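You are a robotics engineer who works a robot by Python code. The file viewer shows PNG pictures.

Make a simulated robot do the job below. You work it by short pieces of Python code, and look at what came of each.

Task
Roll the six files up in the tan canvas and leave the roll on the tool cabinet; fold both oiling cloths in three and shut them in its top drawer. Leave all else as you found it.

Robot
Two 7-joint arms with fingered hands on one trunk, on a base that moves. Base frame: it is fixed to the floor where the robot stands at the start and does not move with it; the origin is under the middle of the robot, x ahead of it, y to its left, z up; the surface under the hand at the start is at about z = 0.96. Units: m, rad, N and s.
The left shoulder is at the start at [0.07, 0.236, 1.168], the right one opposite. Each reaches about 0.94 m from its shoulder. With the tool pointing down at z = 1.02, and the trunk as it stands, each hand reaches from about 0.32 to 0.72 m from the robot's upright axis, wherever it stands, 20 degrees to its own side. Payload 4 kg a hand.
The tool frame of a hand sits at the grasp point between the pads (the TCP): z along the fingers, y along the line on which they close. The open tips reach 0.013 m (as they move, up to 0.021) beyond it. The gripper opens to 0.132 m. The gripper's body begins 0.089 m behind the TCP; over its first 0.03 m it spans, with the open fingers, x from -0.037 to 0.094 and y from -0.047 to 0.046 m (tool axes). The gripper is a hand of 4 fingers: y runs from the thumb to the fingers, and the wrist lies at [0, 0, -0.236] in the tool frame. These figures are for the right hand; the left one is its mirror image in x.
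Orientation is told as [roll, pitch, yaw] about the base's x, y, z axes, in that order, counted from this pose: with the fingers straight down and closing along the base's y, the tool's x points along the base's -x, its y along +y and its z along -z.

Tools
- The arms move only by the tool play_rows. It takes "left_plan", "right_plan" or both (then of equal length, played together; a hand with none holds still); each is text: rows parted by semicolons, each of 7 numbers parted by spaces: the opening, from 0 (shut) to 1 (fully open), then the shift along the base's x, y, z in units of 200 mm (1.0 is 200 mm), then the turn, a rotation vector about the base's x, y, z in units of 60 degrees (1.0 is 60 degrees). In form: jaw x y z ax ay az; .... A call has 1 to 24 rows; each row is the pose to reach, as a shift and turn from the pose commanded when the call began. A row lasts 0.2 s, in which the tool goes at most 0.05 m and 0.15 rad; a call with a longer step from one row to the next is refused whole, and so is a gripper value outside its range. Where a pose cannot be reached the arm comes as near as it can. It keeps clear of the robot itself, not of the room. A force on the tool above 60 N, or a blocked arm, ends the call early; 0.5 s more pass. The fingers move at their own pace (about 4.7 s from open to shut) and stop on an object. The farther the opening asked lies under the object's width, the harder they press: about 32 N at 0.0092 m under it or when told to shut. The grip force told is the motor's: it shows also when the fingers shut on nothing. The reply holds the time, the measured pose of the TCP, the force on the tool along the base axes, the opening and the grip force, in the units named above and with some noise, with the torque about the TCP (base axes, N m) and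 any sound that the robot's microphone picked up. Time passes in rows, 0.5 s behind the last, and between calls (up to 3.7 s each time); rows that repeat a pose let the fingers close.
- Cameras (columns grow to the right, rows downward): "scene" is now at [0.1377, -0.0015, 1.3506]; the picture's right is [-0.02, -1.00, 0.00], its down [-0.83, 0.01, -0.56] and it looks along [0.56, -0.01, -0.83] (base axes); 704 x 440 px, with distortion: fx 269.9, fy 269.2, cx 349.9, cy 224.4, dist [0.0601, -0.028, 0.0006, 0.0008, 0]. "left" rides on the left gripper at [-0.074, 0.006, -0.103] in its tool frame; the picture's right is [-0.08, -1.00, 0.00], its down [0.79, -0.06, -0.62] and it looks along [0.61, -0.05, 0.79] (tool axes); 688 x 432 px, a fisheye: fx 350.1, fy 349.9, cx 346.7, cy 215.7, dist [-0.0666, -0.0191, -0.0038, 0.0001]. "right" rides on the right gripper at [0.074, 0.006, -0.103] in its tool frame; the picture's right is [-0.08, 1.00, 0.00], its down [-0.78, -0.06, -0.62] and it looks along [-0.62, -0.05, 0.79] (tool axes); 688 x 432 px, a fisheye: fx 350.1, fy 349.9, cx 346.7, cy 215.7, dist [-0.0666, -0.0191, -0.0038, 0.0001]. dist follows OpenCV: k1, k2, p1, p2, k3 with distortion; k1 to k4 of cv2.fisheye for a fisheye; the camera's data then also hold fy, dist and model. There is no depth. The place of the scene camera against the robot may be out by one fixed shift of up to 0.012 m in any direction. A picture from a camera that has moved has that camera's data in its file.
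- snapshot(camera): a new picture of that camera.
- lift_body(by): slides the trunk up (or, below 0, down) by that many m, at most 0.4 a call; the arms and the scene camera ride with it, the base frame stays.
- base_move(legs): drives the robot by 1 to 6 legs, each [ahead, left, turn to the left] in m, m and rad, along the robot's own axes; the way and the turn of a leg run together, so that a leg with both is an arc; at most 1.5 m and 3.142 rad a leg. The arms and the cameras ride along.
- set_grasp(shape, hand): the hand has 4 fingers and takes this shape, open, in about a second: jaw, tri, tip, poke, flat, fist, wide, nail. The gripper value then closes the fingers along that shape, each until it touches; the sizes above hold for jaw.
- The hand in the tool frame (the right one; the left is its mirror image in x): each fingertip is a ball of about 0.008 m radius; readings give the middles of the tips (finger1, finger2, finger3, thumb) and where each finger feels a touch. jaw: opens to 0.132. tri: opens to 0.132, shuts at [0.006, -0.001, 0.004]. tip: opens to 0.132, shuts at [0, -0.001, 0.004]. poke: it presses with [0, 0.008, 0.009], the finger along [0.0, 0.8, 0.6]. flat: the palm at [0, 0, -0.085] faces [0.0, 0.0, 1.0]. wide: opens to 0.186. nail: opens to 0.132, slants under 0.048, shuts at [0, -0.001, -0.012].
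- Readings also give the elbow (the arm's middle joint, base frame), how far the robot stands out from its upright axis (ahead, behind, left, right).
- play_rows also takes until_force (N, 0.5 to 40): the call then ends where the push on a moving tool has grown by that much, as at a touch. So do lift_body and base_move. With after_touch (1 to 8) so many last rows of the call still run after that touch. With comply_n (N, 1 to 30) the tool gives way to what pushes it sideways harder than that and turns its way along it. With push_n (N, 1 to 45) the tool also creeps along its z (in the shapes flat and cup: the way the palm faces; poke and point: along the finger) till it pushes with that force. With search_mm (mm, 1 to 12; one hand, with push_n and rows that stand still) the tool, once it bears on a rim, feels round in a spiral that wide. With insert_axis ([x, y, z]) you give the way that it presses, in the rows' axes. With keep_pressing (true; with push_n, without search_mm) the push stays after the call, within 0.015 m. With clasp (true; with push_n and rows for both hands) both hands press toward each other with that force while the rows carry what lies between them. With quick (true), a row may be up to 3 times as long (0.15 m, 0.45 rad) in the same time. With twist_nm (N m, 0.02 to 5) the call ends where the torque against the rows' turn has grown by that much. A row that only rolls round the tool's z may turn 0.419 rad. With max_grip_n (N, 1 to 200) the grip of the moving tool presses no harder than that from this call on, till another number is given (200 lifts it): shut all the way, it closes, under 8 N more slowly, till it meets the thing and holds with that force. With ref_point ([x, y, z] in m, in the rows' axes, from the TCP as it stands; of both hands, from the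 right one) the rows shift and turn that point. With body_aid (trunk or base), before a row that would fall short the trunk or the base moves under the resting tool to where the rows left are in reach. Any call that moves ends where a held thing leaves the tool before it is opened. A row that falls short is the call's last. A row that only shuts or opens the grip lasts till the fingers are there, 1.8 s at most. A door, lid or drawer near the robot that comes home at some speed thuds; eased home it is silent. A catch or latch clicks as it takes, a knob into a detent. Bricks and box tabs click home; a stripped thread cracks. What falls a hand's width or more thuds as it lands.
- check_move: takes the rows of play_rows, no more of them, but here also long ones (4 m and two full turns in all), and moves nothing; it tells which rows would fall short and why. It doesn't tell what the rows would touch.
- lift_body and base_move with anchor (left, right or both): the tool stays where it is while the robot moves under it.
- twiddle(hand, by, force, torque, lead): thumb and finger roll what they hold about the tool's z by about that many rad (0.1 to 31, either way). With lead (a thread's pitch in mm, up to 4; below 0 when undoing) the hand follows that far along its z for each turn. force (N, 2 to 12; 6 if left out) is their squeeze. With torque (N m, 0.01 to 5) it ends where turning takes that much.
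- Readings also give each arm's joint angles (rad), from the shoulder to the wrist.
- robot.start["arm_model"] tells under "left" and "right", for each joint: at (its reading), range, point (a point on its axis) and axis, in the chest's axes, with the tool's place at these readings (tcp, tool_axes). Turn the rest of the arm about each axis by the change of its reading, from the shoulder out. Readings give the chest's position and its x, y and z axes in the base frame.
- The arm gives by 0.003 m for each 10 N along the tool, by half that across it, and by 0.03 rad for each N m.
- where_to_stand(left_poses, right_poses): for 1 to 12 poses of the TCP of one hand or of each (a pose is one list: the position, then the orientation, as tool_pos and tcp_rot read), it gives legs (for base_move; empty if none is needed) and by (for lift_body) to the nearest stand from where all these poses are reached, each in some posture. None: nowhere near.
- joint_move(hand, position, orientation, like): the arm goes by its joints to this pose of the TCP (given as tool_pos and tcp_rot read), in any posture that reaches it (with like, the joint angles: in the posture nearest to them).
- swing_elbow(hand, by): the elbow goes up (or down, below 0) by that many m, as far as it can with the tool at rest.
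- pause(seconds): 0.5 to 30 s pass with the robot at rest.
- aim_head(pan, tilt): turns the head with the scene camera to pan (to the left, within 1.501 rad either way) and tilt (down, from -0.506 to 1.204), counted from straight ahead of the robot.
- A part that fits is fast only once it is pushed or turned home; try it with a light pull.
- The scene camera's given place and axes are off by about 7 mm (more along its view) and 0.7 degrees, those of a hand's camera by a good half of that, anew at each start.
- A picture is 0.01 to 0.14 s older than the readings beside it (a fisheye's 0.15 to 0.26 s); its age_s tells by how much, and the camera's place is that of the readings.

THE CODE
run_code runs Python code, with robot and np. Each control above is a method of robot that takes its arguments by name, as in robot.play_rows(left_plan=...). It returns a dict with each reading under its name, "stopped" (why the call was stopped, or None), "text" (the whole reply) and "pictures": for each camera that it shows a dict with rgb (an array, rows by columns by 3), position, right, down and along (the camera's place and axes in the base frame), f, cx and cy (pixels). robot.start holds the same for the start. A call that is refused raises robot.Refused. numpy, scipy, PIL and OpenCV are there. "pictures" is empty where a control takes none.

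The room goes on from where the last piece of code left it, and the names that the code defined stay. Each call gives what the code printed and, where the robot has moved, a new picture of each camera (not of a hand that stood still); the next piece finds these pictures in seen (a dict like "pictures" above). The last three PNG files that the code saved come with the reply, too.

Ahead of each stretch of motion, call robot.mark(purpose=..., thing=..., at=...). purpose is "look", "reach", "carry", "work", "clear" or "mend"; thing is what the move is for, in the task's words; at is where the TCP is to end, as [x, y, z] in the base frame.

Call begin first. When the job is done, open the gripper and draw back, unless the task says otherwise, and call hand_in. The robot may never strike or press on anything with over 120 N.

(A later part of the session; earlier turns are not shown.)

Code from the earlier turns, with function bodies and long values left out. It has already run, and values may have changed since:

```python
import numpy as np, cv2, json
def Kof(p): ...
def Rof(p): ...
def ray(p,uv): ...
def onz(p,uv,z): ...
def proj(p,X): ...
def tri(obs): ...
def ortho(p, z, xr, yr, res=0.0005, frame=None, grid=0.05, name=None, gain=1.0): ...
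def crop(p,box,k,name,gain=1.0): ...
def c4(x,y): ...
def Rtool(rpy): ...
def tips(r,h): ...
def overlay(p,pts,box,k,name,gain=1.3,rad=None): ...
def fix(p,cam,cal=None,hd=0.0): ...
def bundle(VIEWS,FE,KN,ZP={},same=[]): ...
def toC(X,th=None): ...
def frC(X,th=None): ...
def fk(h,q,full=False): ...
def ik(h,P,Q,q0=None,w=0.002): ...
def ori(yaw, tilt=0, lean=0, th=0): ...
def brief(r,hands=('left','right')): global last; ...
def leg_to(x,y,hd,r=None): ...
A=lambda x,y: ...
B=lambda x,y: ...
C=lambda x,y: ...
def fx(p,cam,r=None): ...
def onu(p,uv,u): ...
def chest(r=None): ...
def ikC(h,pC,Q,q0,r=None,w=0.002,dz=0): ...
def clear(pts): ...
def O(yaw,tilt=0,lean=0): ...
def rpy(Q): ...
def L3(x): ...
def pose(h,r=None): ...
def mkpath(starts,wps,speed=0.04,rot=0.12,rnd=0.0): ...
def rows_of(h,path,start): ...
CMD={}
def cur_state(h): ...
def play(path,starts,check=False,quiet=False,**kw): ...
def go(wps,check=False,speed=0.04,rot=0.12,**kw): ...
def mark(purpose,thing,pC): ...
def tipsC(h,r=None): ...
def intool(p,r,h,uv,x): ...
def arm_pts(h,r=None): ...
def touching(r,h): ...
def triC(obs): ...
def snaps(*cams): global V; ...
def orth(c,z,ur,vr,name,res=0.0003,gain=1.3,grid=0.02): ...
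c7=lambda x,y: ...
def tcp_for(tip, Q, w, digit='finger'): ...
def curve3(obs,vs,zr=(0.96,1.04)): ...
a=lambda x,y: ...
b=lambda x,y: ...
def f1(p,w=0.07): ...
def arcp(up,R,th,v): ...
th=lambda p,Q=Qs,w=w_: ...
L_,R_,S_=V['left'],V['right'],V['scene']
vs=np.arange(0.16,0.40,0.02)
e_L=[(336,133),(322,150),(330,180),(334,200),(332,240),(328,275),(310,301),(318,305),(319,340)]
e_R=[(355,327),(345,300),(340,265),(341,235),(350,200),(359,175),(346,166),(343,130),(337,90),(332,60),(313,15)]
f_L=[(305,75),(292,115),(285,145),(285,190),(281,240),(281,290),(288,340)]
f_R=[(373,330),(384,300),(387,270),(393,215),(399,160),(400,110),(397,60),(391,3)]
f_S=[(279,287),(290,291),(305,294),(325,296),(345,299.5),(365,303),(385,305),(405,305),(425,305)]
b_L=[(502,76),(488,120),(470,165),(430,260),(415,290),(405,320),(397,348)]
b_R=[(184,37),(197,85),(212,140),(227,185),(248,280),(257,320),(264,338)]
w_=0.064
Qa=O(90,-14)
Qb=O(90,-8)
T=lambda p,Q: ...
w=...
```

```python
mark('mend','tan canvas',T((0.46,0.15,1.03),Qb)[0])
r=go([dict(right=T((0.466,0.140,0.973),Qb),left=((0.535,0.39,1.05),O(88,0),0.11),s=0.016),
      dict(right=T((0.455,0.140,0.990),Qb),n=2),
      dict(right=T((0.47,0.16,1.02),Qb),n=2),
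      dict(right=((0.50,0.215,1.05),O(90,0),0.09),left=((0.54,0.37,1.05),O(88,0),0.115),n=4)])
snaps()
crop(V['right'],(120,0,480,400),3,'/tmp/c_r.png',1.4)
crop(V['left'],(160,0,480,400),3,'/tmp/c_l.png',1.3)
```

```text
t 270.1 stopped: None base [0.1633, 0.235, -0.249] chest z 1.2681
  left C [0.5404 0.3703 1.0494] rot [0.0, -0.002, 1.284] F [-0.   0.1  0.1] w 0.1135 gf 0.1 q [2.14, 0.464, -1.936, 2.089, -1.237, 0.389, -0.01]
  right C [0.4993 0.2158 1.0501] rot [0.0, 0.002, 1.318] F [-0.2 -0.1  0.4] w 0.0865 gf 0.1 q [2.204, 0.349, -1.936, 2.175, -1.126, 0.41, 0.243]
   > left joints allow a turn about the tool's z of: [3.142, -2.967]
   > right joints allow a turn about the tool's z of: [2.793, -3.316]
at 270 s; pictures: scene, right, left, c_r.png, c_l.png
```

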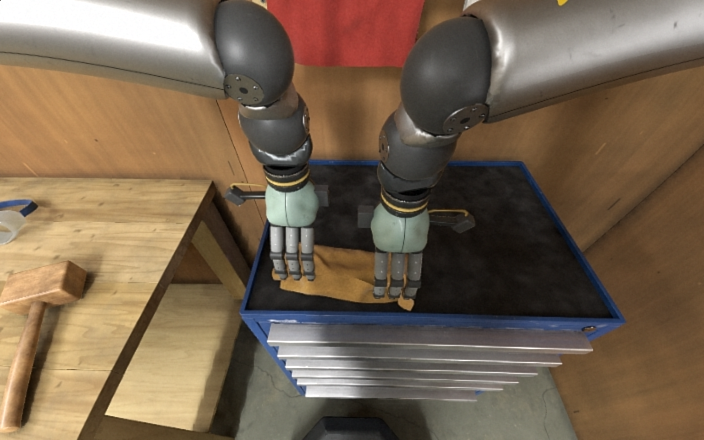

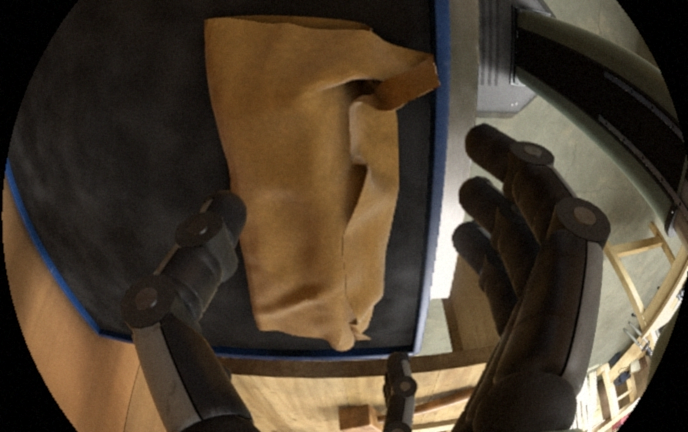

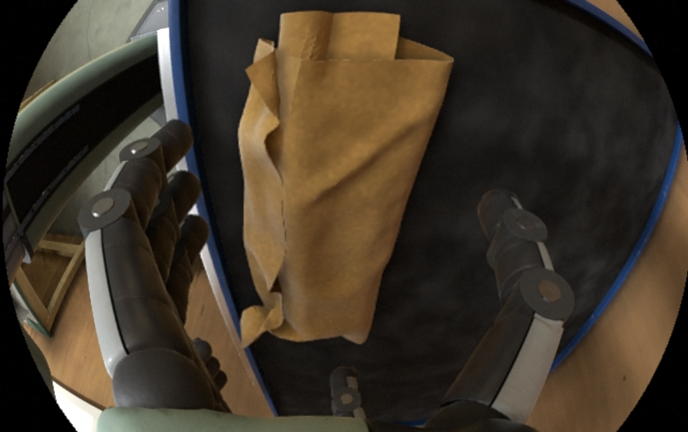

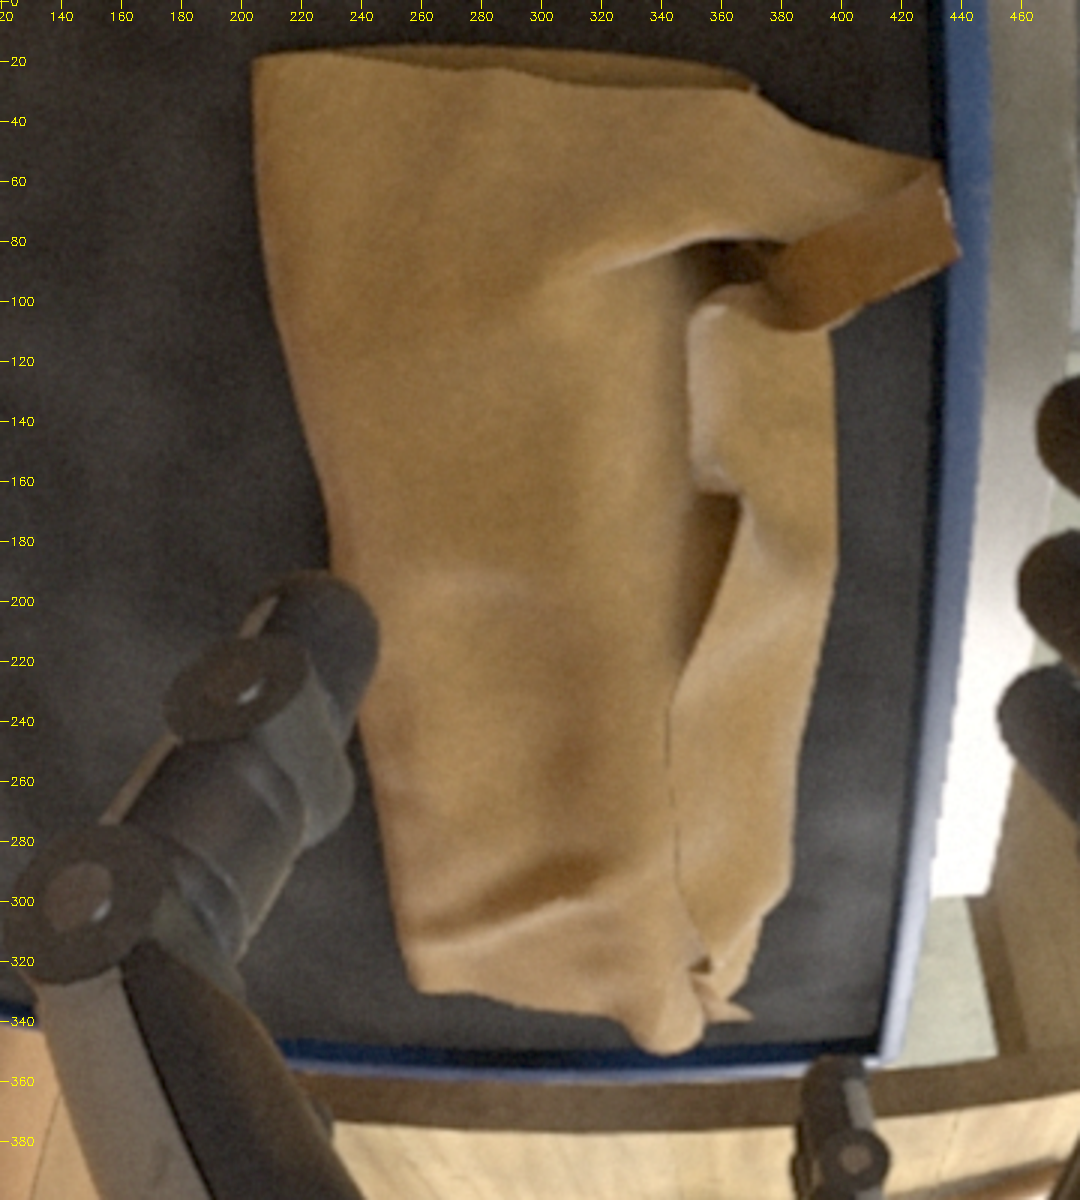

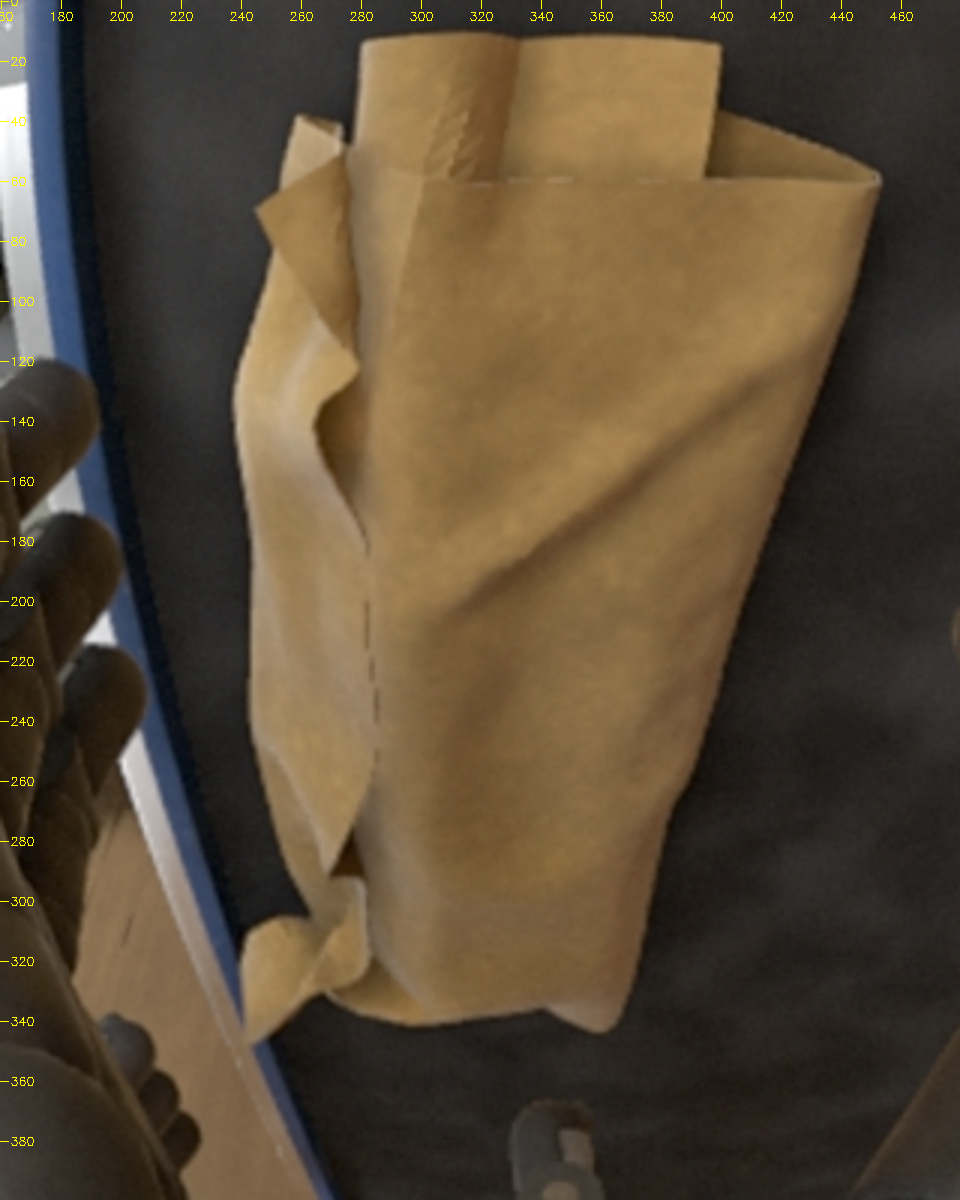

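```python
w_=0.095
Qa=O(90,-15)
def TT(pr,pl,**k): return dict(right=(tcp_for((pr[0],0.236,pr[1]),Qa,w_,'thumb'),Qa,w_),left=(tcp_for((pl[0],0.368,pl[1]),Qa,w_,'thumb'),Qa,w_),**k)
w=[TT((0.525,1.006),(0.532,1.012),n=4),
   TT((0.513,0.997),(0.521,1.004),n=2),
   TT((0.499,0.991),(0.507,0.998),n=2),
   TT((0.489,0.981),(0.497,0.986),n=2),
   TT((0.480,0.9730),(0.489,0.974),n=2),
   TT((0.462,0.9728),(0.463,0.9728),n=2),
   TT((0.452,0.981),(0.452,0.981),n=2),
   TT((0.438,0.985),(0.438,0.985),n=2),
   TT((0.434,1.0),(0.434,1.0),n=1),
   dict(right=((0.45,0.228,1.045),O(90,-8),0.105),left=((0.455,0.366,1.047),O(90,-8),0.11),n=3)]
go(w,check=True)
mark('work','tan canvas',w[7]['right'][0])
r=go(w)
snaps()
crop(V['right'],(60,0,420,400),3,'/tmp/c_r.png',1.4)
crop(V['left'],(260,0,600,400),3,'/tmp/c_l.png',1.3)
```

```text
22 rows; every row is in reach
left fingertips at the last pose, as now bent (base frame): [[0.474, 0.28, 1.05], [0.469, 0.258, 1.05], [0.463, 0.236, 1.05], [0.596, 0.225, 1.034]]
right fingertips at the last pose, as now bent (base frame): [[0.435, 0.101, 1.047], [0.441, 0.123, 1.047], [0.447, 0.145, 1.047], [0.542, 0.097, 1.034]]
t 273.1 stopped: stopped in row 13 (left hand): the force on the tool passed its limit at 90 N (the readings are from after the stop); the commanded pose is now the measured one base [0.1633, 0.235, -0.249] chest z 1.2678
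  left C [0.4423 0.3674 1.0029] rot [0.218, 0.007, 1.323] F [-0.2 -0.6 -0.1] w 0.0955 gf 0.2 q [2.014, 0.489, -1.913, 2.25, -1.185, 0.436, 0.178]
  right C [0.4294 0.2366 0.994 ] rot [0.257, 0.003, 1.318] F [ 0.2 -1.   0.2] w 0.0949 gf 0.1 q [2.028, 0.286, -1.946, 2.161, -1.058, 0.478, 0.305]
   > left joints allow a turn about the tool's z of: [3.142, -2.793]
   > right joints allow a turn about the tool's z of: [2.618, -3.316]
   > stops so far: 1, the hardest at 90 N
   > stopped in row 13 (left hand): the force on the tool passed its limit at 90 N (the readings are from after the stop); the commanded pose is now the measured one
at 273 s; hardest force stop 90 N; pictures: scene, right, left, c_r.png, c_l.png
```

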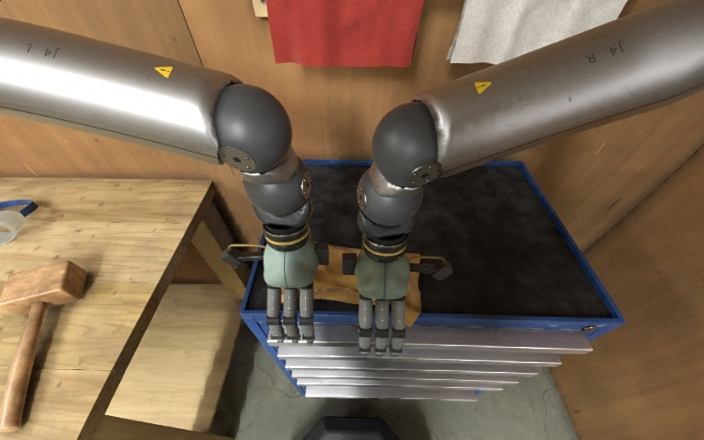

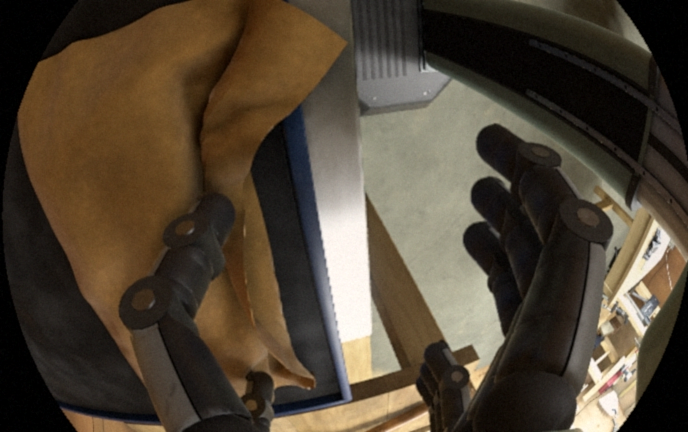

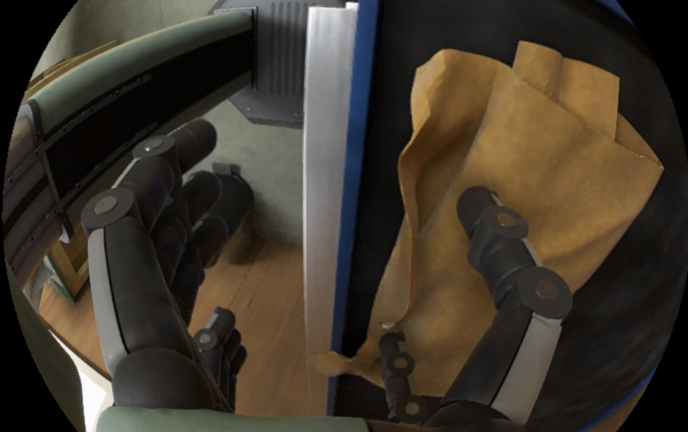

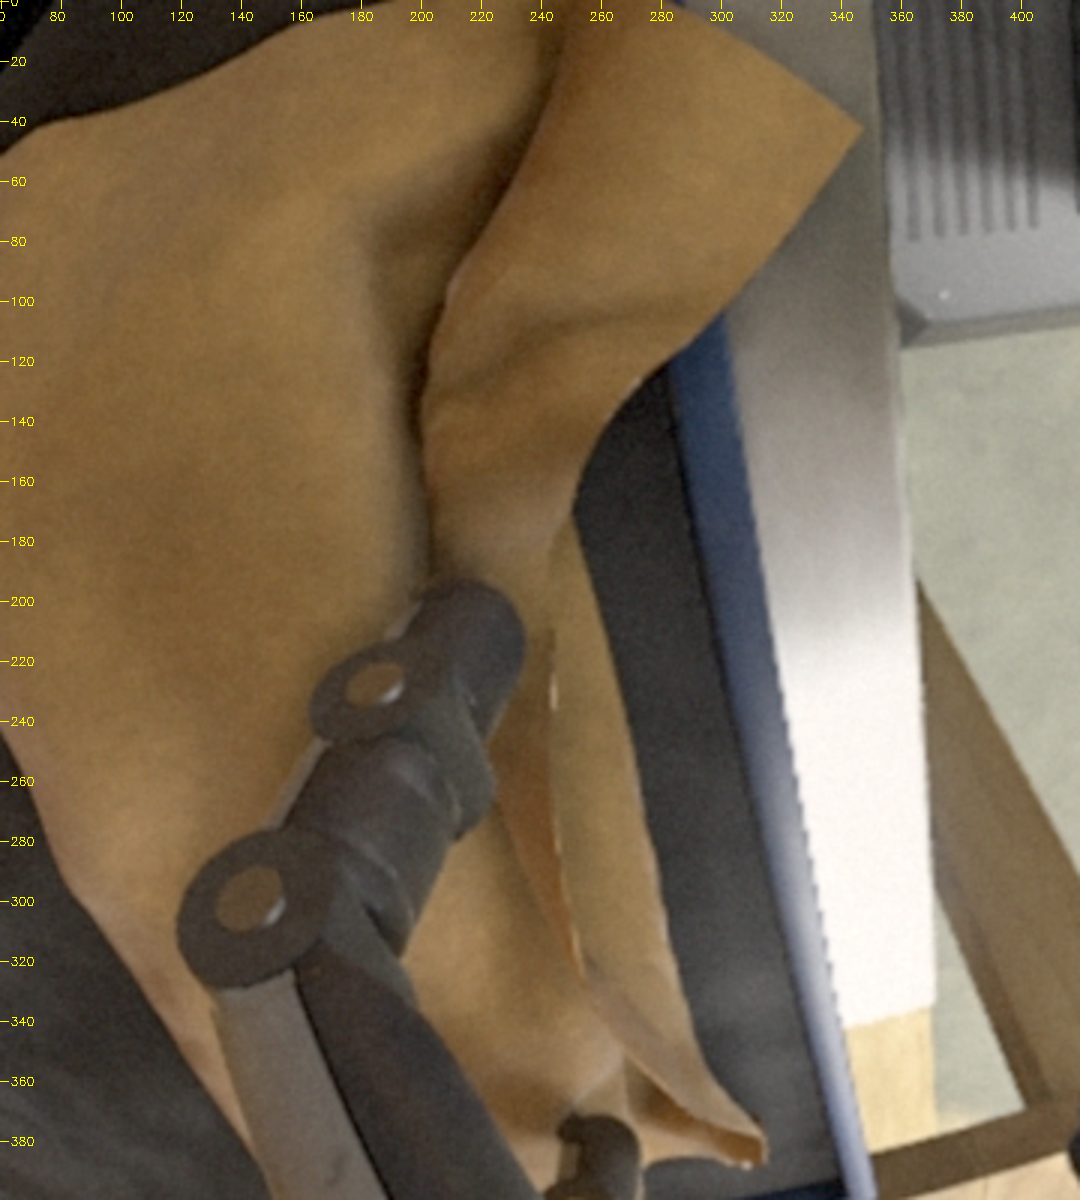

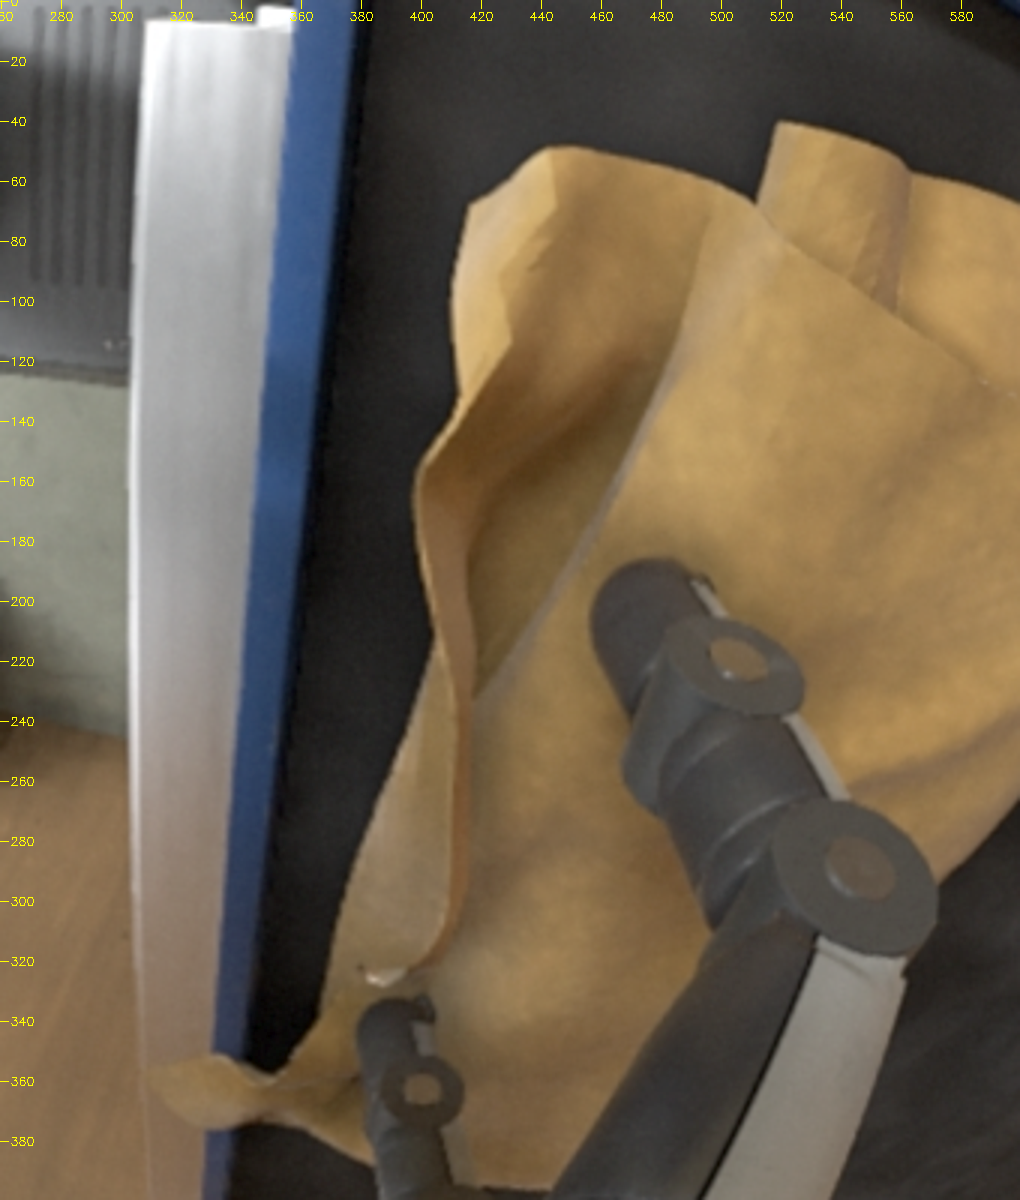

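```python
print(tipsC('left'),tipsC('right')); print(last['left_fingertips'],last['right_fingertips'])
L_,R_,S_=V['left'],V['right'],V['scene']
vs=np.arange(0.24,0.40,0.02)
e_L=[(429,113),(415,135),(399,158),(402,190),(410,240),(410,290),(403,318),(386,326)]
e_R=[(244,180),(244,230),(247,280),(253,320),(270,348),(292,370),(312,378)]
print('hem edge',curve3([(L_,e_L),(R_,e_R)],vs,(0.96,1.02)).round(3))
print('near top edge of roll on z=.98',toC(onz(L_,[(497,70),(480,125),(460,170),(440,205),(418,233)],0.98)).round(3))
print('near top edge of roll on z=.99',toC(onz(L_,[(497,70),(480,125),(460,170),(440,205),(418,233)],0.99)).round(3))
```

```text
[[0.3881 0.3908 1.0103]
 [0.3867 0.3673 1.0103]
 [0.3862 0.3439 1.0095]
 [0.4972 0.3677 0.986 ]] [[0.3752 0.2135 1.0024]
 [0.3748 0.2372 1.0018]
 [0.3749 0.2596 1.0038]
 [0.4823 0.2361 0.9757]]
[[-0.0235, 0.0545, 0.0043], [0.0, 0.0559, 0.0048], [0.0234, 0.0563, 0.0059], [-0.0003, -0.0572, 0.0046]] [[0.0233, 0.0545, 0.0057], [-0.0004, 0.0548, 0.0063], [-0.0228, 0.0553, 0.0043], [0.0003, -0.0558, 0.0043]]
hem edge [[0.24  0.472 0.97  0.004 2.   ]
 [0.26  0.474 0.977 0.001 2.   ]
 [0.28  0.478 0.986 0.    2.   ]
 [0.3   0.479 0.993 0.    2.   ]
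 [0.32  0.477 0.993 0.    2.   ]
 [0.34  0.473 0.993 0.    2.   ]
 [0.36  0.467 0.991 0.001 2.   ]
 [0.38  0.462 0.989 0.002 2.   ]
 [0.4   0.469 0.971 0.    2.   ]]
near top edge of roll on z=.98 [[0.491 0.423 0.98 ]
 [0.489 0.399 0.98 ]
 [0.486 0.378 0.98 ]
 [0.482 0.359 0.98 ]
 [0.476 0.341 0.98 ]]
near top edge of roll on z=.99 [[0.489 0.424 0.99 ]
 [0.487 0.402 0.99 ]
 [0.484 0.383 0.99 ]
 [0.48  0.366 0.99 ]
 [0.474 0.349 0.99 ]]
at 273 s; pictures: none, as the robot has not moved
```

```python
CMD.clear()
w_=0.095; Qa=O(90,-13)
def thumb(p,Q,w): return np.array(p)-toC(Q@np.array([0,-w/2-0.009,0.0046]))
mark('work','tan canvas',thumb((0.445,0.335,0.988),Qa,w_))
r=go([dict(left=(thumb((0.484,0.352,0.990),Qa,w_),Qa,w_),right=((0.432,0.215,1.012),Qa,w_),n=2),
      dict(left=(thumb((0.445,0.335,0.988),Qa,w_),Qa,w_),right=((0.44,0.195,1.035),Qa,w_),n=3)],until_force=6)
if not r['stopped']:
    mark('reach','files in the canvas roll',(0.53,0.36,1.04))
    r=go([dict(left=(thumb((0.445,0.340,1.02),Qa,w_),Qa,0.1),n=2),
          dict(left=((0.535,0.358,1.05),O(88,0),0.125),right=((0.525,0.218,1.05),O(90,0),0.11),n=6)])
snaps()
crop(V['right'],(160,0,480,400),3,'/tmp/c_r.png',1.4)
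crop(V['left'],(180,0,500,400),3,'/tmp/c_l.png',1.3)
```

```text
t 276.5 stopped: None base [0.1633, 0.235, -0.249] chest z 1.268
  left C [0.3906 0.3345 1.0047] rot [0.229, -0.003, 1.321] F [ 0.1 -0.3 -0.3] w 0.0945 gf 0.2 q [1.983, 0.391, -1.82, 2.347, -1.157, 0.421, 0.401]
  right C [0.4396 0.1945 1.0348] rot [0.223, 0.002, 1.316] F [-0.3 -0.6  0.1] w 0.0942 gf 0.1 q [2.131, 0.424, -1.927, 2.232, -1.117, 0.548, 0.241]
   > left joints allow a turn about the tool's z of: [3.316, -2.618]
   > right joints allow a turn about the tool's z of: [2.793, -3.316]
   > stops so far: 1, the hardest at 90 N
t 278.6 stopped: None base [0.1633, 0.235, -0.249] chest z 1.2683
  left C [0.5354 0.3579 1.0499] rot [0.005, 0.002, 1.283] F [ 0.1 -0.1 -0.3] w 0.1246 gf 0.0 q [2.126, 0.44, -1.909, 2.086, -1.244, 0.393, 0.016]
  right C [0.5259 0.218  1.0502] rot [0.0, 0.004, 1.319] F [-0.2 -0.4  0.2] w 0.1088 gf 0.1 q [2.175, 0.335, -1.943, 2.08, -1.157, 0.415, 0.157]
   > left joints allow a turn about the tool's z of: [3.142, -2.967]
   > right joints allow a turn about the tool's z of: [2.793, -3.316]
   > stops so far: 1, the hardest at 90 N
at 279 s; pictures: scene, right, left, c_r.png, c_l.png
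```

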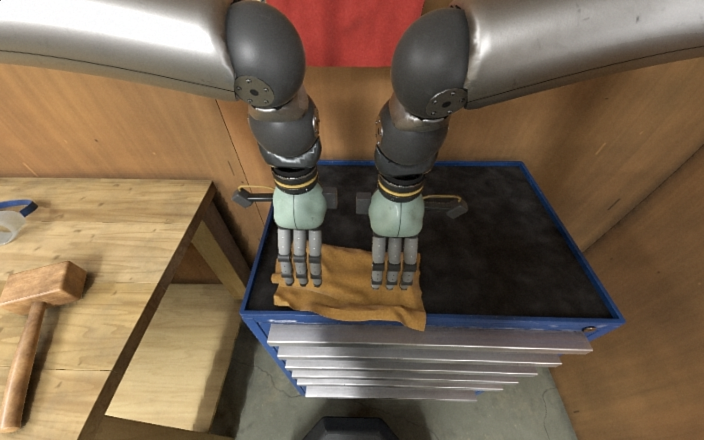

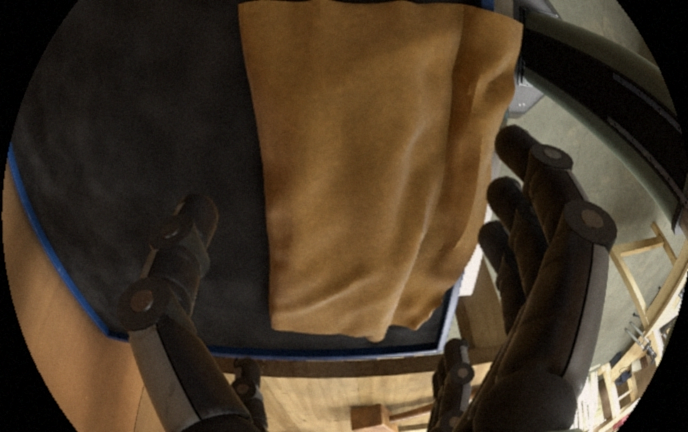

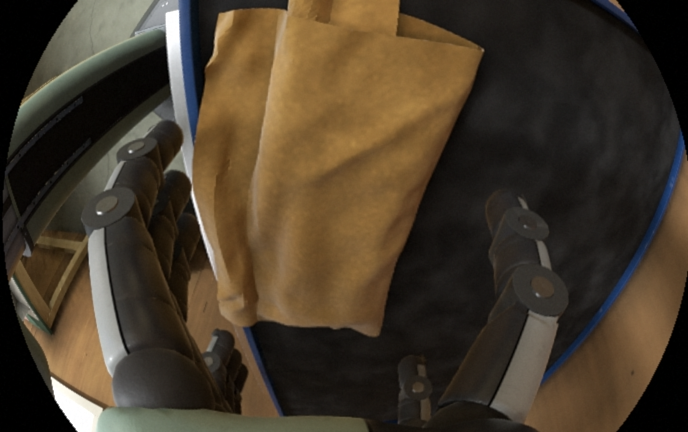

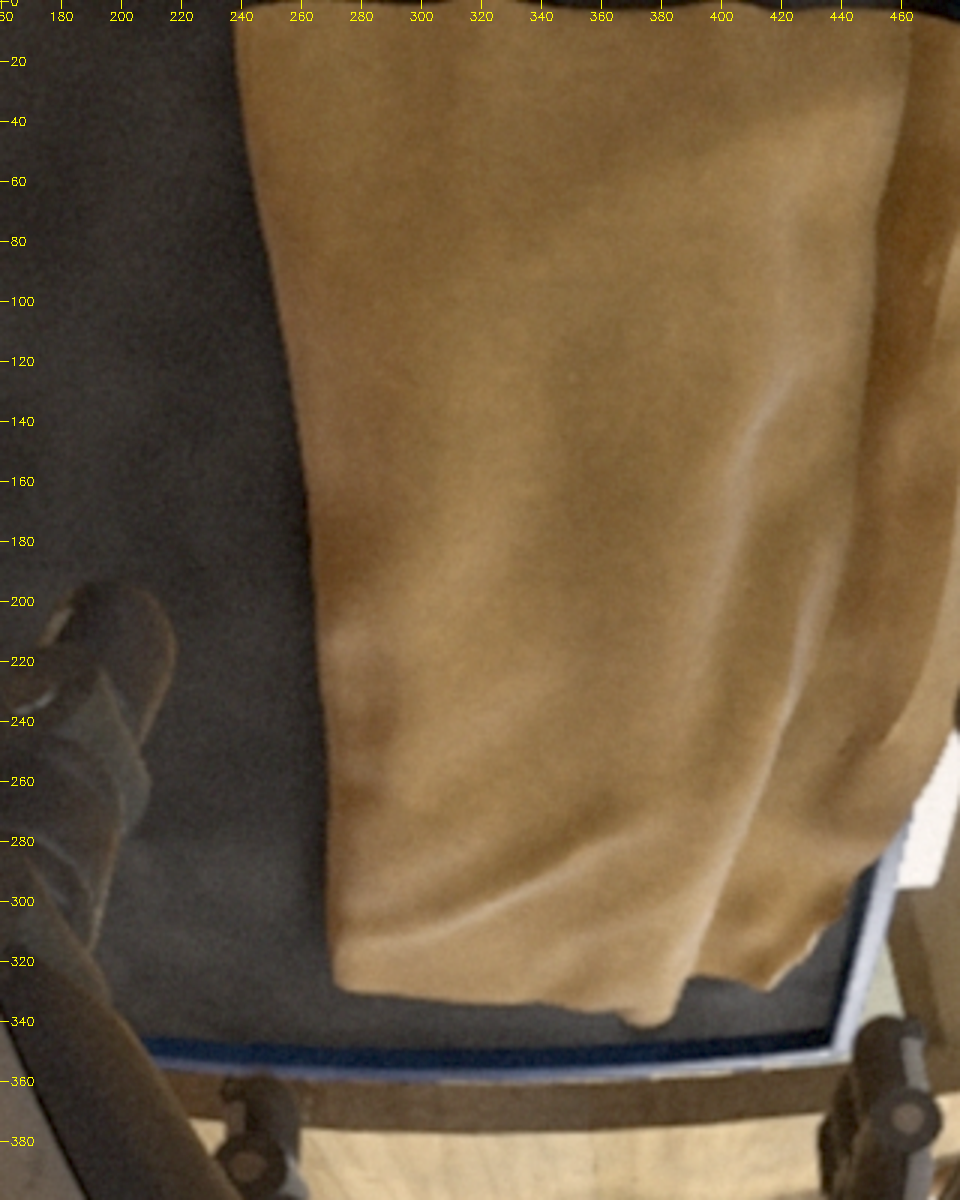

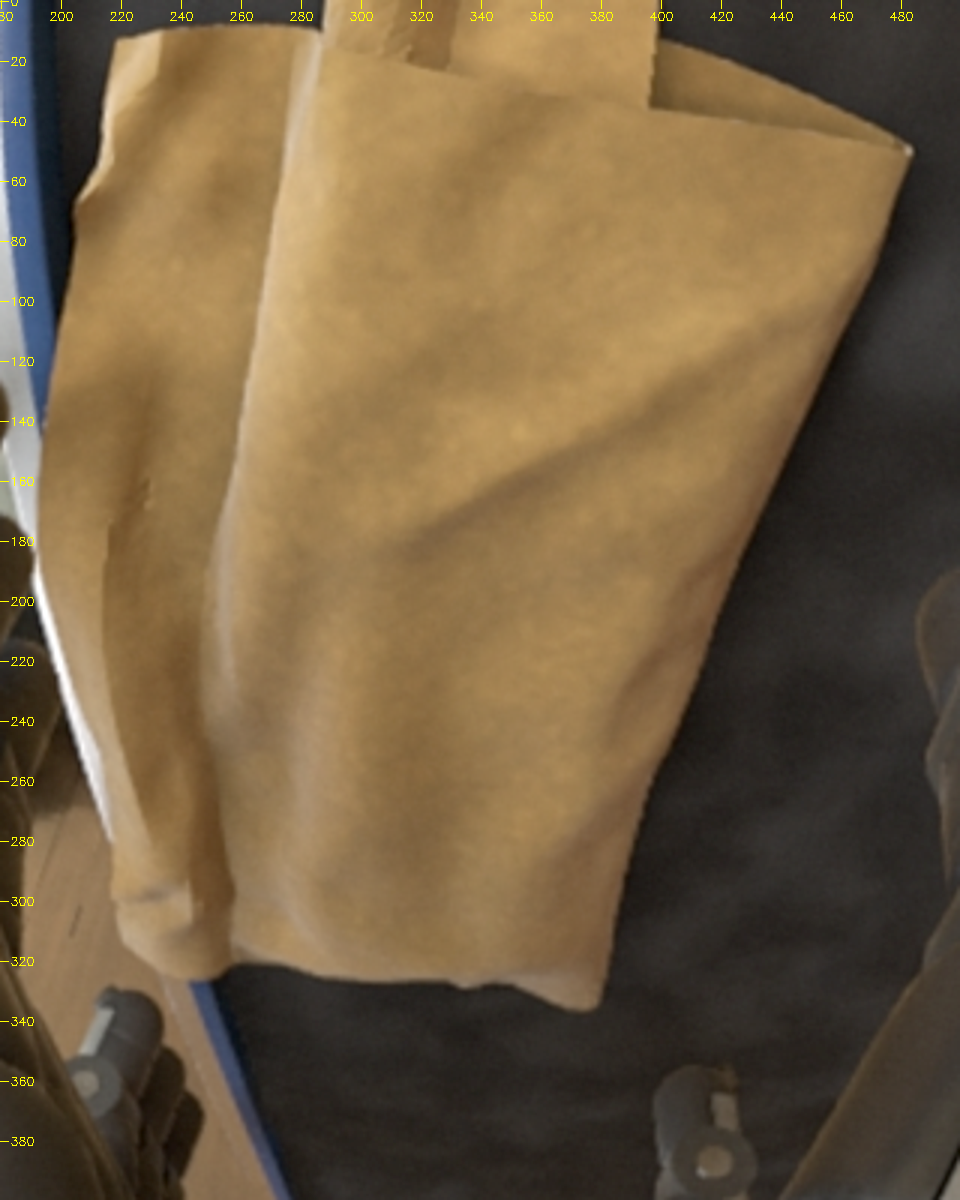

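```python
L_,R_,S_=V['left'],V['right'],V['scene']
vs=np.arange(0.16,0.42,0.02)
n_L=[(286,10),(274,55),(268,100),(260,145),(250,190),(250,230),(255,270),(257,310)]
n_R=[(462,10),(452,75),(449,120),(444,170),(428,220),(412,265),(398,300),(388,325)]
print('near ridge',curve3([(L_,n_L),(R_,n_R)],vs,(0.955,1.01)).round(3))
b_L=[(483,50),(468,95),(445,145),(420,205),(400,255),(387,295),(380,333)]
b_R=[(238,5),(245,65),(256,120),(263,180),(268,240),(269,290),(272,327)]
print('far side',curve3([(L_,b_L),(R_,b_R)],vs,(0.955,1.0)).round(3))
orth('left',0.975,(0.41,0.63),(0.12,0.46),'/tmp/o_l.png',res=0.0003)
orth('right',0.975,(0.41,0.63),(0.12,0.46),'/tmp/o_r.png',res=0.0003)
crop(V['scene'],(255,225,435,345),6,'/tmp/c_s.png',1.2)
```

```text
near ridge [[0.16  0.459 0.961 0.    2.   ]
 [0.18  0.46  0.955 0.    2.   ]
 [0.2   0.462 0.955 0.    2.   ]
 [0.22  0.47  0.979 0.    2.   ]
 [0.24  0.476 0.993 0.    2.   ]
 [0.26  0.473 0.978 0.    2.   ]
 [0.28  0.47  0.961 0.    2.   ]
 [0.3   0.472 0.955 0.    2.   ]
 [0.32  0.479 0.962 0.    2.   ]
 [0.34  0.485 0.968 0.    2.   ]
 [0.36  0.49  0.969 0.    2.   ]
 [0.38  0.493 0.966 0.    2.   ]
 [0.4   0.497 0.964 0.    2.   ]]
far side [[0.16  0.577 0.972 0.    2.   ]
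 [0.18  0.576 0.977 0.    2.   ]
 [0.2   0.576 0.977 0.    2.   ]
 [0.22  0.582 0.958 0.    2.   ]
 [0.24  0.585 0.956 0.    2.   ]
 [0.26  0.585 0.963 0.    2.   ]
 [0.28  0.588 0.964 0.    2.   ]
 [0.3   0.59  0.966 0.    2.   ]
 [0.32  0.594 0.965 0.    2.   ]
 [0.34  0.599 0.962 0.    2.   ]
 [0.36  0.604 0.964 0.    2.   ]
 [0.38  0.607 0.969 0.    2.   ]
 [0.4   0.611 0.967 0.    2.   ]]
at 279 s; pictures: o_l.png, o_r.png, c_s.png
```

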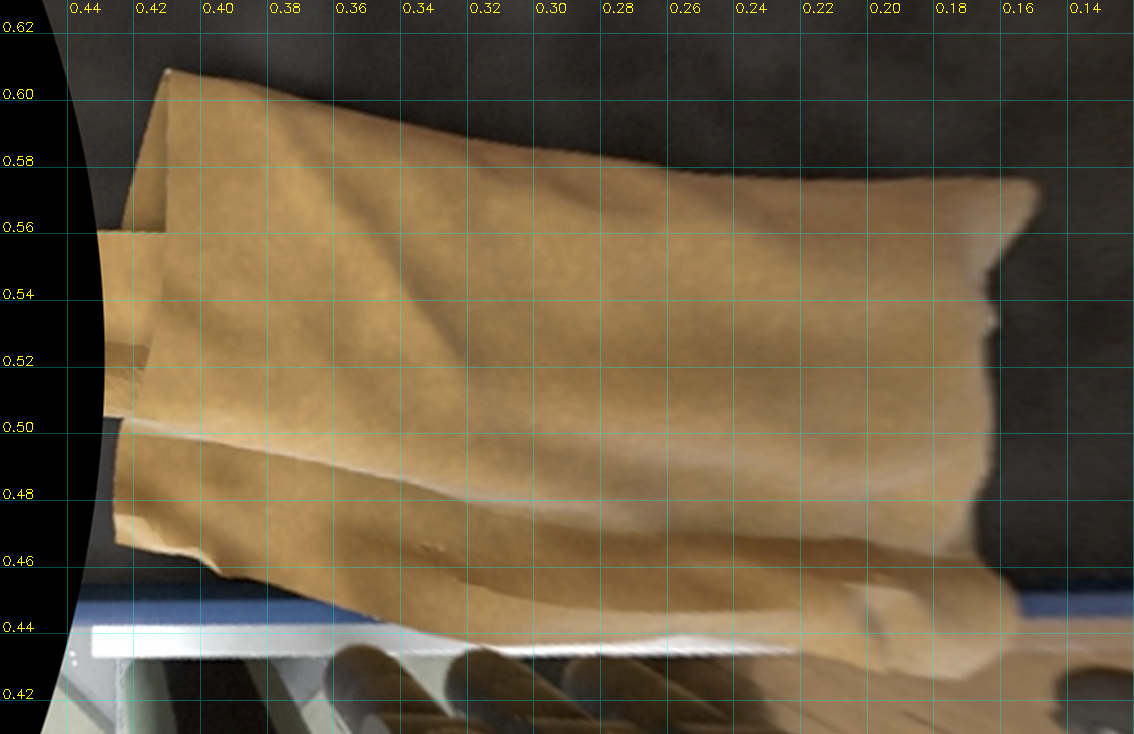

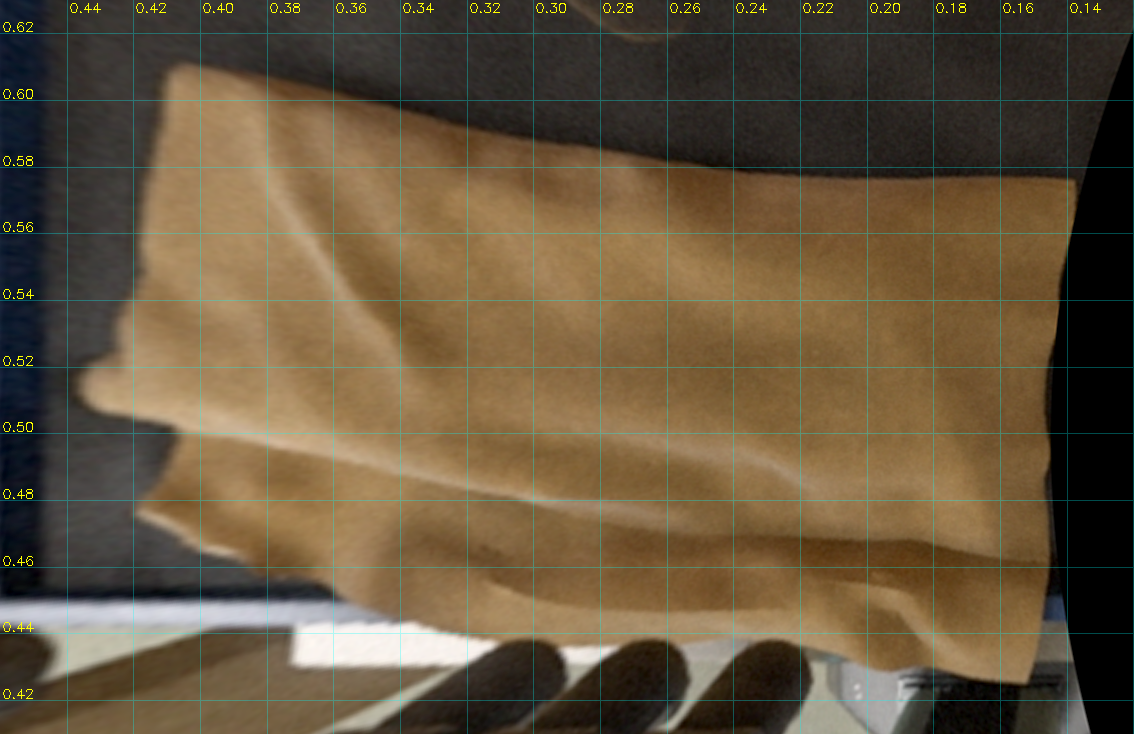

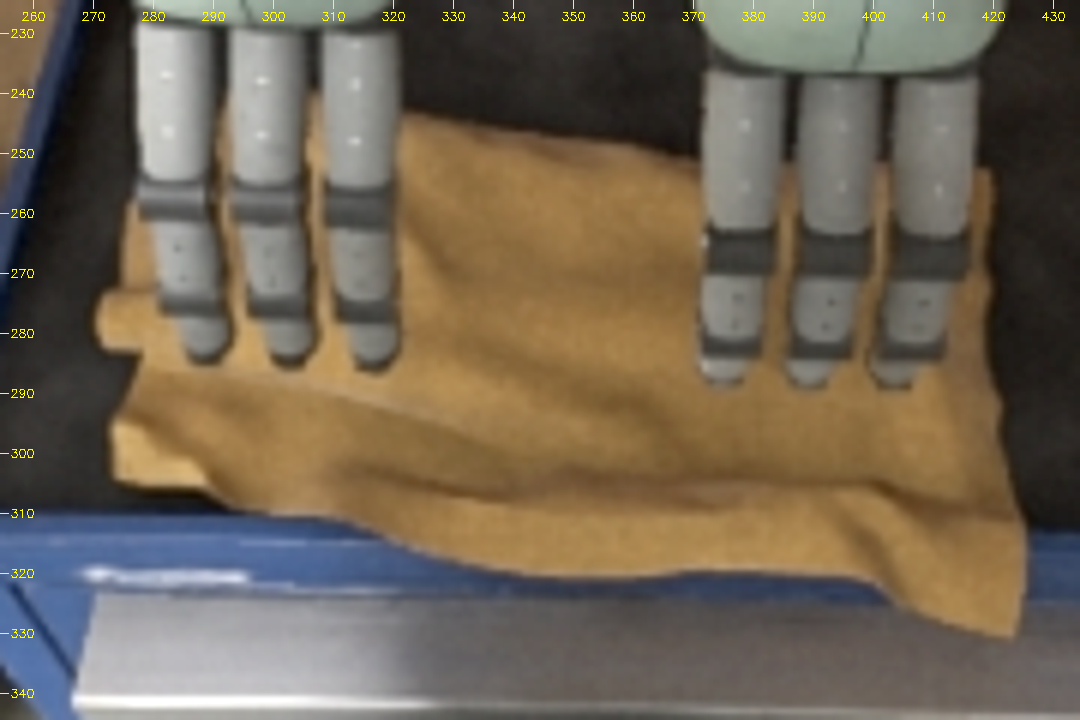

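```python
Ql=O(82,0); Qr=O(87,0)
mark('reach','files in the canvas roll',(0.545,0.358,0.977))
r=go([dict(left=((0.546,0.358,0.998),Ql,0.131),right=((0.533,0.218,0.998),Qr,0.113),s=0.02)],quiet=True)
r=go([dict(left=((0.546,0.358,0.9765),Ql,0.131),right=((0.533,0.218,0.9765),Qr,0.113),n=2)],until_force=5)
print(tipsC('left'),tipsC('right'))
snaps()
```

```text
t 281.0 stopped: None base [0.1633, 0.235, -0.249] chest z 1.269
  left C [0.5455 0.3579 0.9763] rot [0.002, -0.002, 1.182] F [ 0.  -0.1  0.3] w 0.1314 gf 0.1 q [1.993, 0.403, -2.009, 2.047, -1.162, 0.225, -0.106]
  right C [0.533  0.2178 0.976 ] rot [-0.005, 0.0, 1.267] F [-0.  -0.6  0.2] w 0.1125 gf 0.1 q [2.033, 0.298, -2.037, 2.053, -1.089, 0.241, 0.195]
   > left joints allow a turn about the tool's z of: [2.967, -3.142]
   > right joints allow a turn about the tool's z of: [2.793, -3.316]
   > stops so far: 1, the hardest at 90 N
[[0.4753 0.3911 0.9711]
 [0.4732 0.3685 0.9722]
 [0.4695 0.3448 0.9715]
 [0.6196 0.3479 0.9718]] [[0.4674 0.1984 0.9706]
 [0.4691 0.222  0.9707]
 [0.4712 0.2437 0.9694]
 [0.5986 0.2141 0.9735]]
at 281 s; pictures: scene, right, left
```

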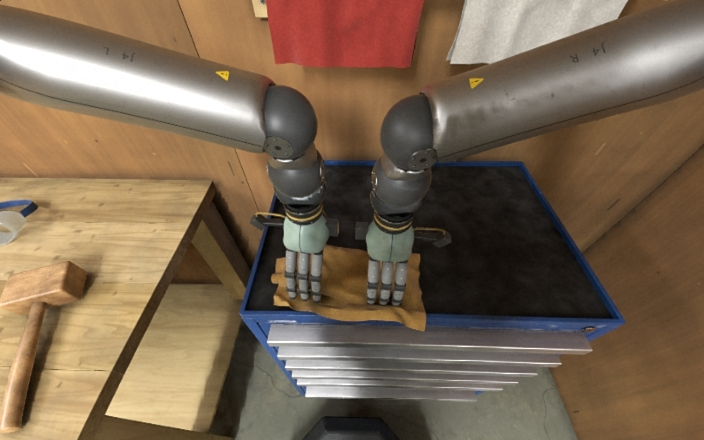

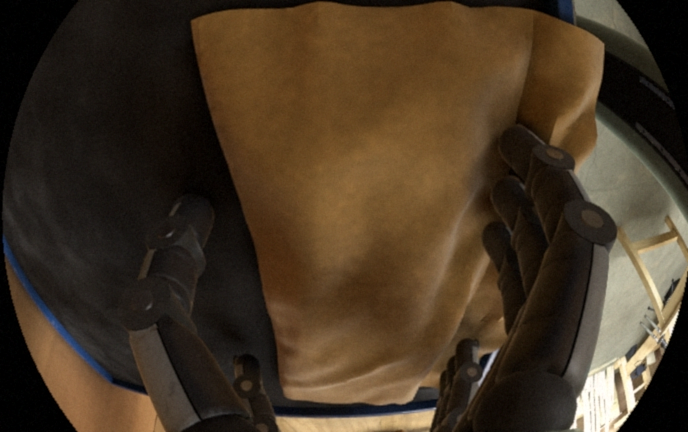

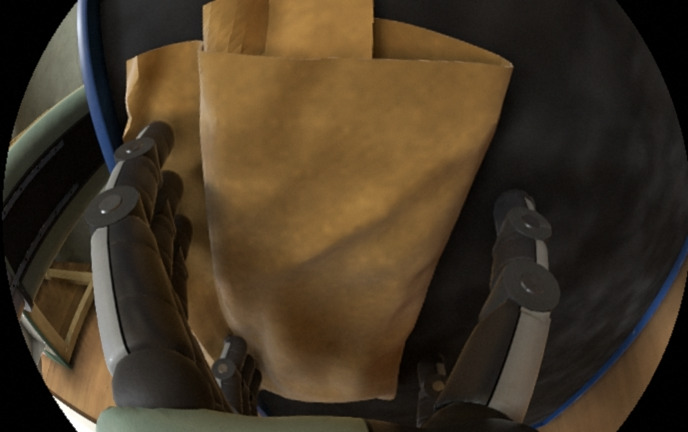

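```python
mark('work','files in the canvas roll',(0.545,0.358,0.977))
r=go([dict(left=((0.547,0.358,0.9772),O(84,-1),0.036),right=((0.537,0.218,0.9765),O(86,-1),0.036),n=17),dict(left=(None,None,None),right=(None,None,None),n=2)],max_grip_n=12)
print(tipsC('left'),tipsC('right'))
```

```text
t 285.1 stopped: None base [0.1633, 0.235, -0.249] chest z 1.269
  left C [0.5473 0.3578 0.9779] rot [0.014, 0.002, 1.213] F [-1.   1.2  3.6] w 0.067 gf 11.9 q [1.99, 0.405, -2.005, 2.032, -1.168, 0.243, -0.089]
  right C [0.5374 0.2174 0.9774] rot [0.017, 0.002, 1.248] F [ 1.9 -2.   2.4] w 0.0657 gf 12.2 q [2.028, 0.298, -2.037, 2.019, -1.094, 0.274, 0.183]
   > left_mean force: [-1.3, 1.49, 3.66]
   > right_mean force: [1.44, -2.45, 2.3]
   > right_touch: [-, -, -, [-0.0022, -0.0379, 0.0026]]
   > left joints allow a turn about the tool's z of: [2.967, -3.142]
   > right joints allow a turn about the tool's z of: [2.793, -3.316]
   > stops so far: 1, the hardest at 90 N
[[0.5143 0.3847 0.9739]
 [0.5102 0.3619 0.9734]
 [0.5081 0.339  0.9732]
 [0.5975 0.3526 0.9737]] [[0.497  0.1977 0.9731]
 [0.4993 0.2202 0.9726]
 [0.5021 0.2432 0.9732]
 [0.5839 0.2138 0.9731]]
at 285 s; pictures: scene, right, left
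```

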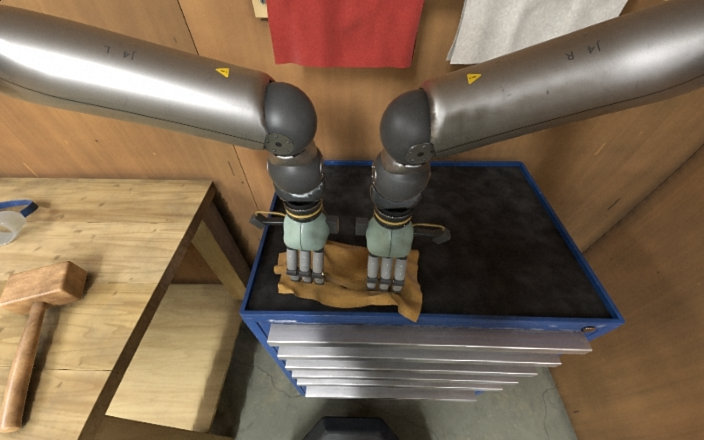

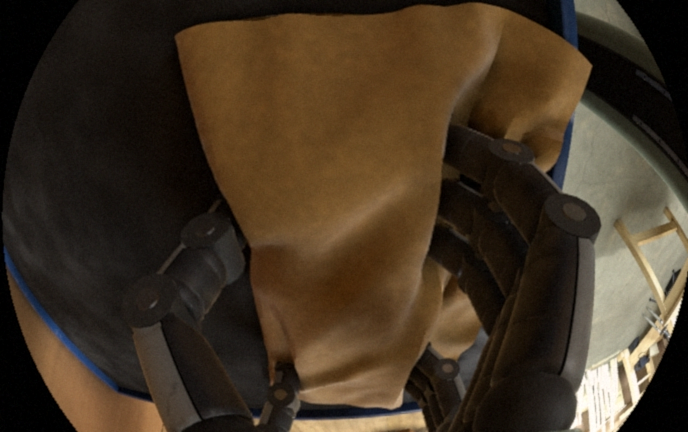

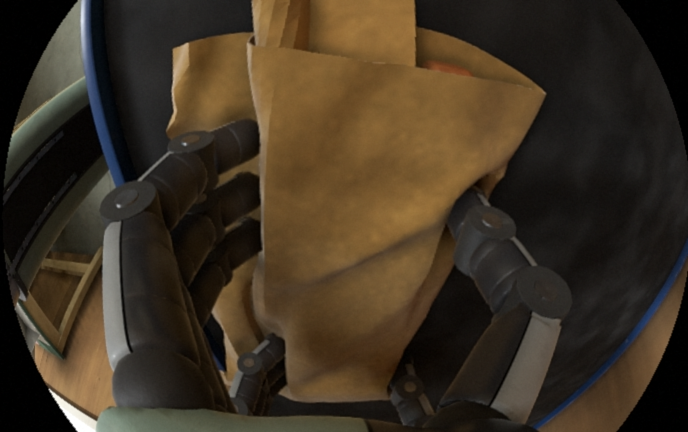

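```python
mark('carry','files in the canvas roll',(0.565,0.358,1.0))
r=go([dict(left=((0.548,0.358,0.988),O(84,-1),0.02),right=((0.538,0.218,0.9875),O(86,-1),0.02),n=4,jump=True),
      dict(left=((0.565,0.358,1.002),O(84,-1),0.02),right=((0.555,0.218,1.002),O(86,-1),0.02),n=5),
      dict(left=(None,None,None),right=(None,None,None),n=2)],max_grip_n=14)
print(tipsC('left'),tipsC('right'))
```

```text
t 287.9 stopped: stopped in row 11 (left hand): the held thing left the tool; the commanded pose is now the measured one base [0.1633, 0.235, -0.249] chest z 1.2689
  left C [0.5641 0.3573 1.002 ] rot [0.017, 0.002, 1.215] F [-0.1 -0.1  0.1] w 0.0291 gf 0.2 q [2.026, 0.4, -1.986, 1.972, -1.199, 0.312, -0.138]
  right C [0.555  0.2179 1.0023] rot [0.016, -0.001, 1.251] F [ 0.1 -0.3  0.1] w 0.0282 gf 0.2 q [2.068, 0.302, -2.019, 1.967, -1.122, 0.34, 0.131]
   > left_mean force: [0.07, 0.04, 0.22]
   > right_mean force: [-0.08, -0.46, 0.23]
   > left joints allow a turn about the tool's z of: [2.967, -3.142]
   > right joints allow a turn about the tool's z of: [2.967, -3.316]
   > stops so far: 1, the hardest at 90 N
   > stopped in row 11 (left hand): the held thing left the tool; the commanded pose is now the measured one
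[[0.5497 0.3821 0.9979]
 [0.5473 0.3589 0.9979]
 [0.5438 0.3364 0.9984]
 [0.5873 0.3545 1.0005]] [[0.5344 0.1961 0.9969]
 [0.5359 0.2193 0.9966]
 [0.5374 0.2422 0.9987]
 [0.5767 0.2158 1.0004]]
at 288 s; pictures: scene, right, left
```

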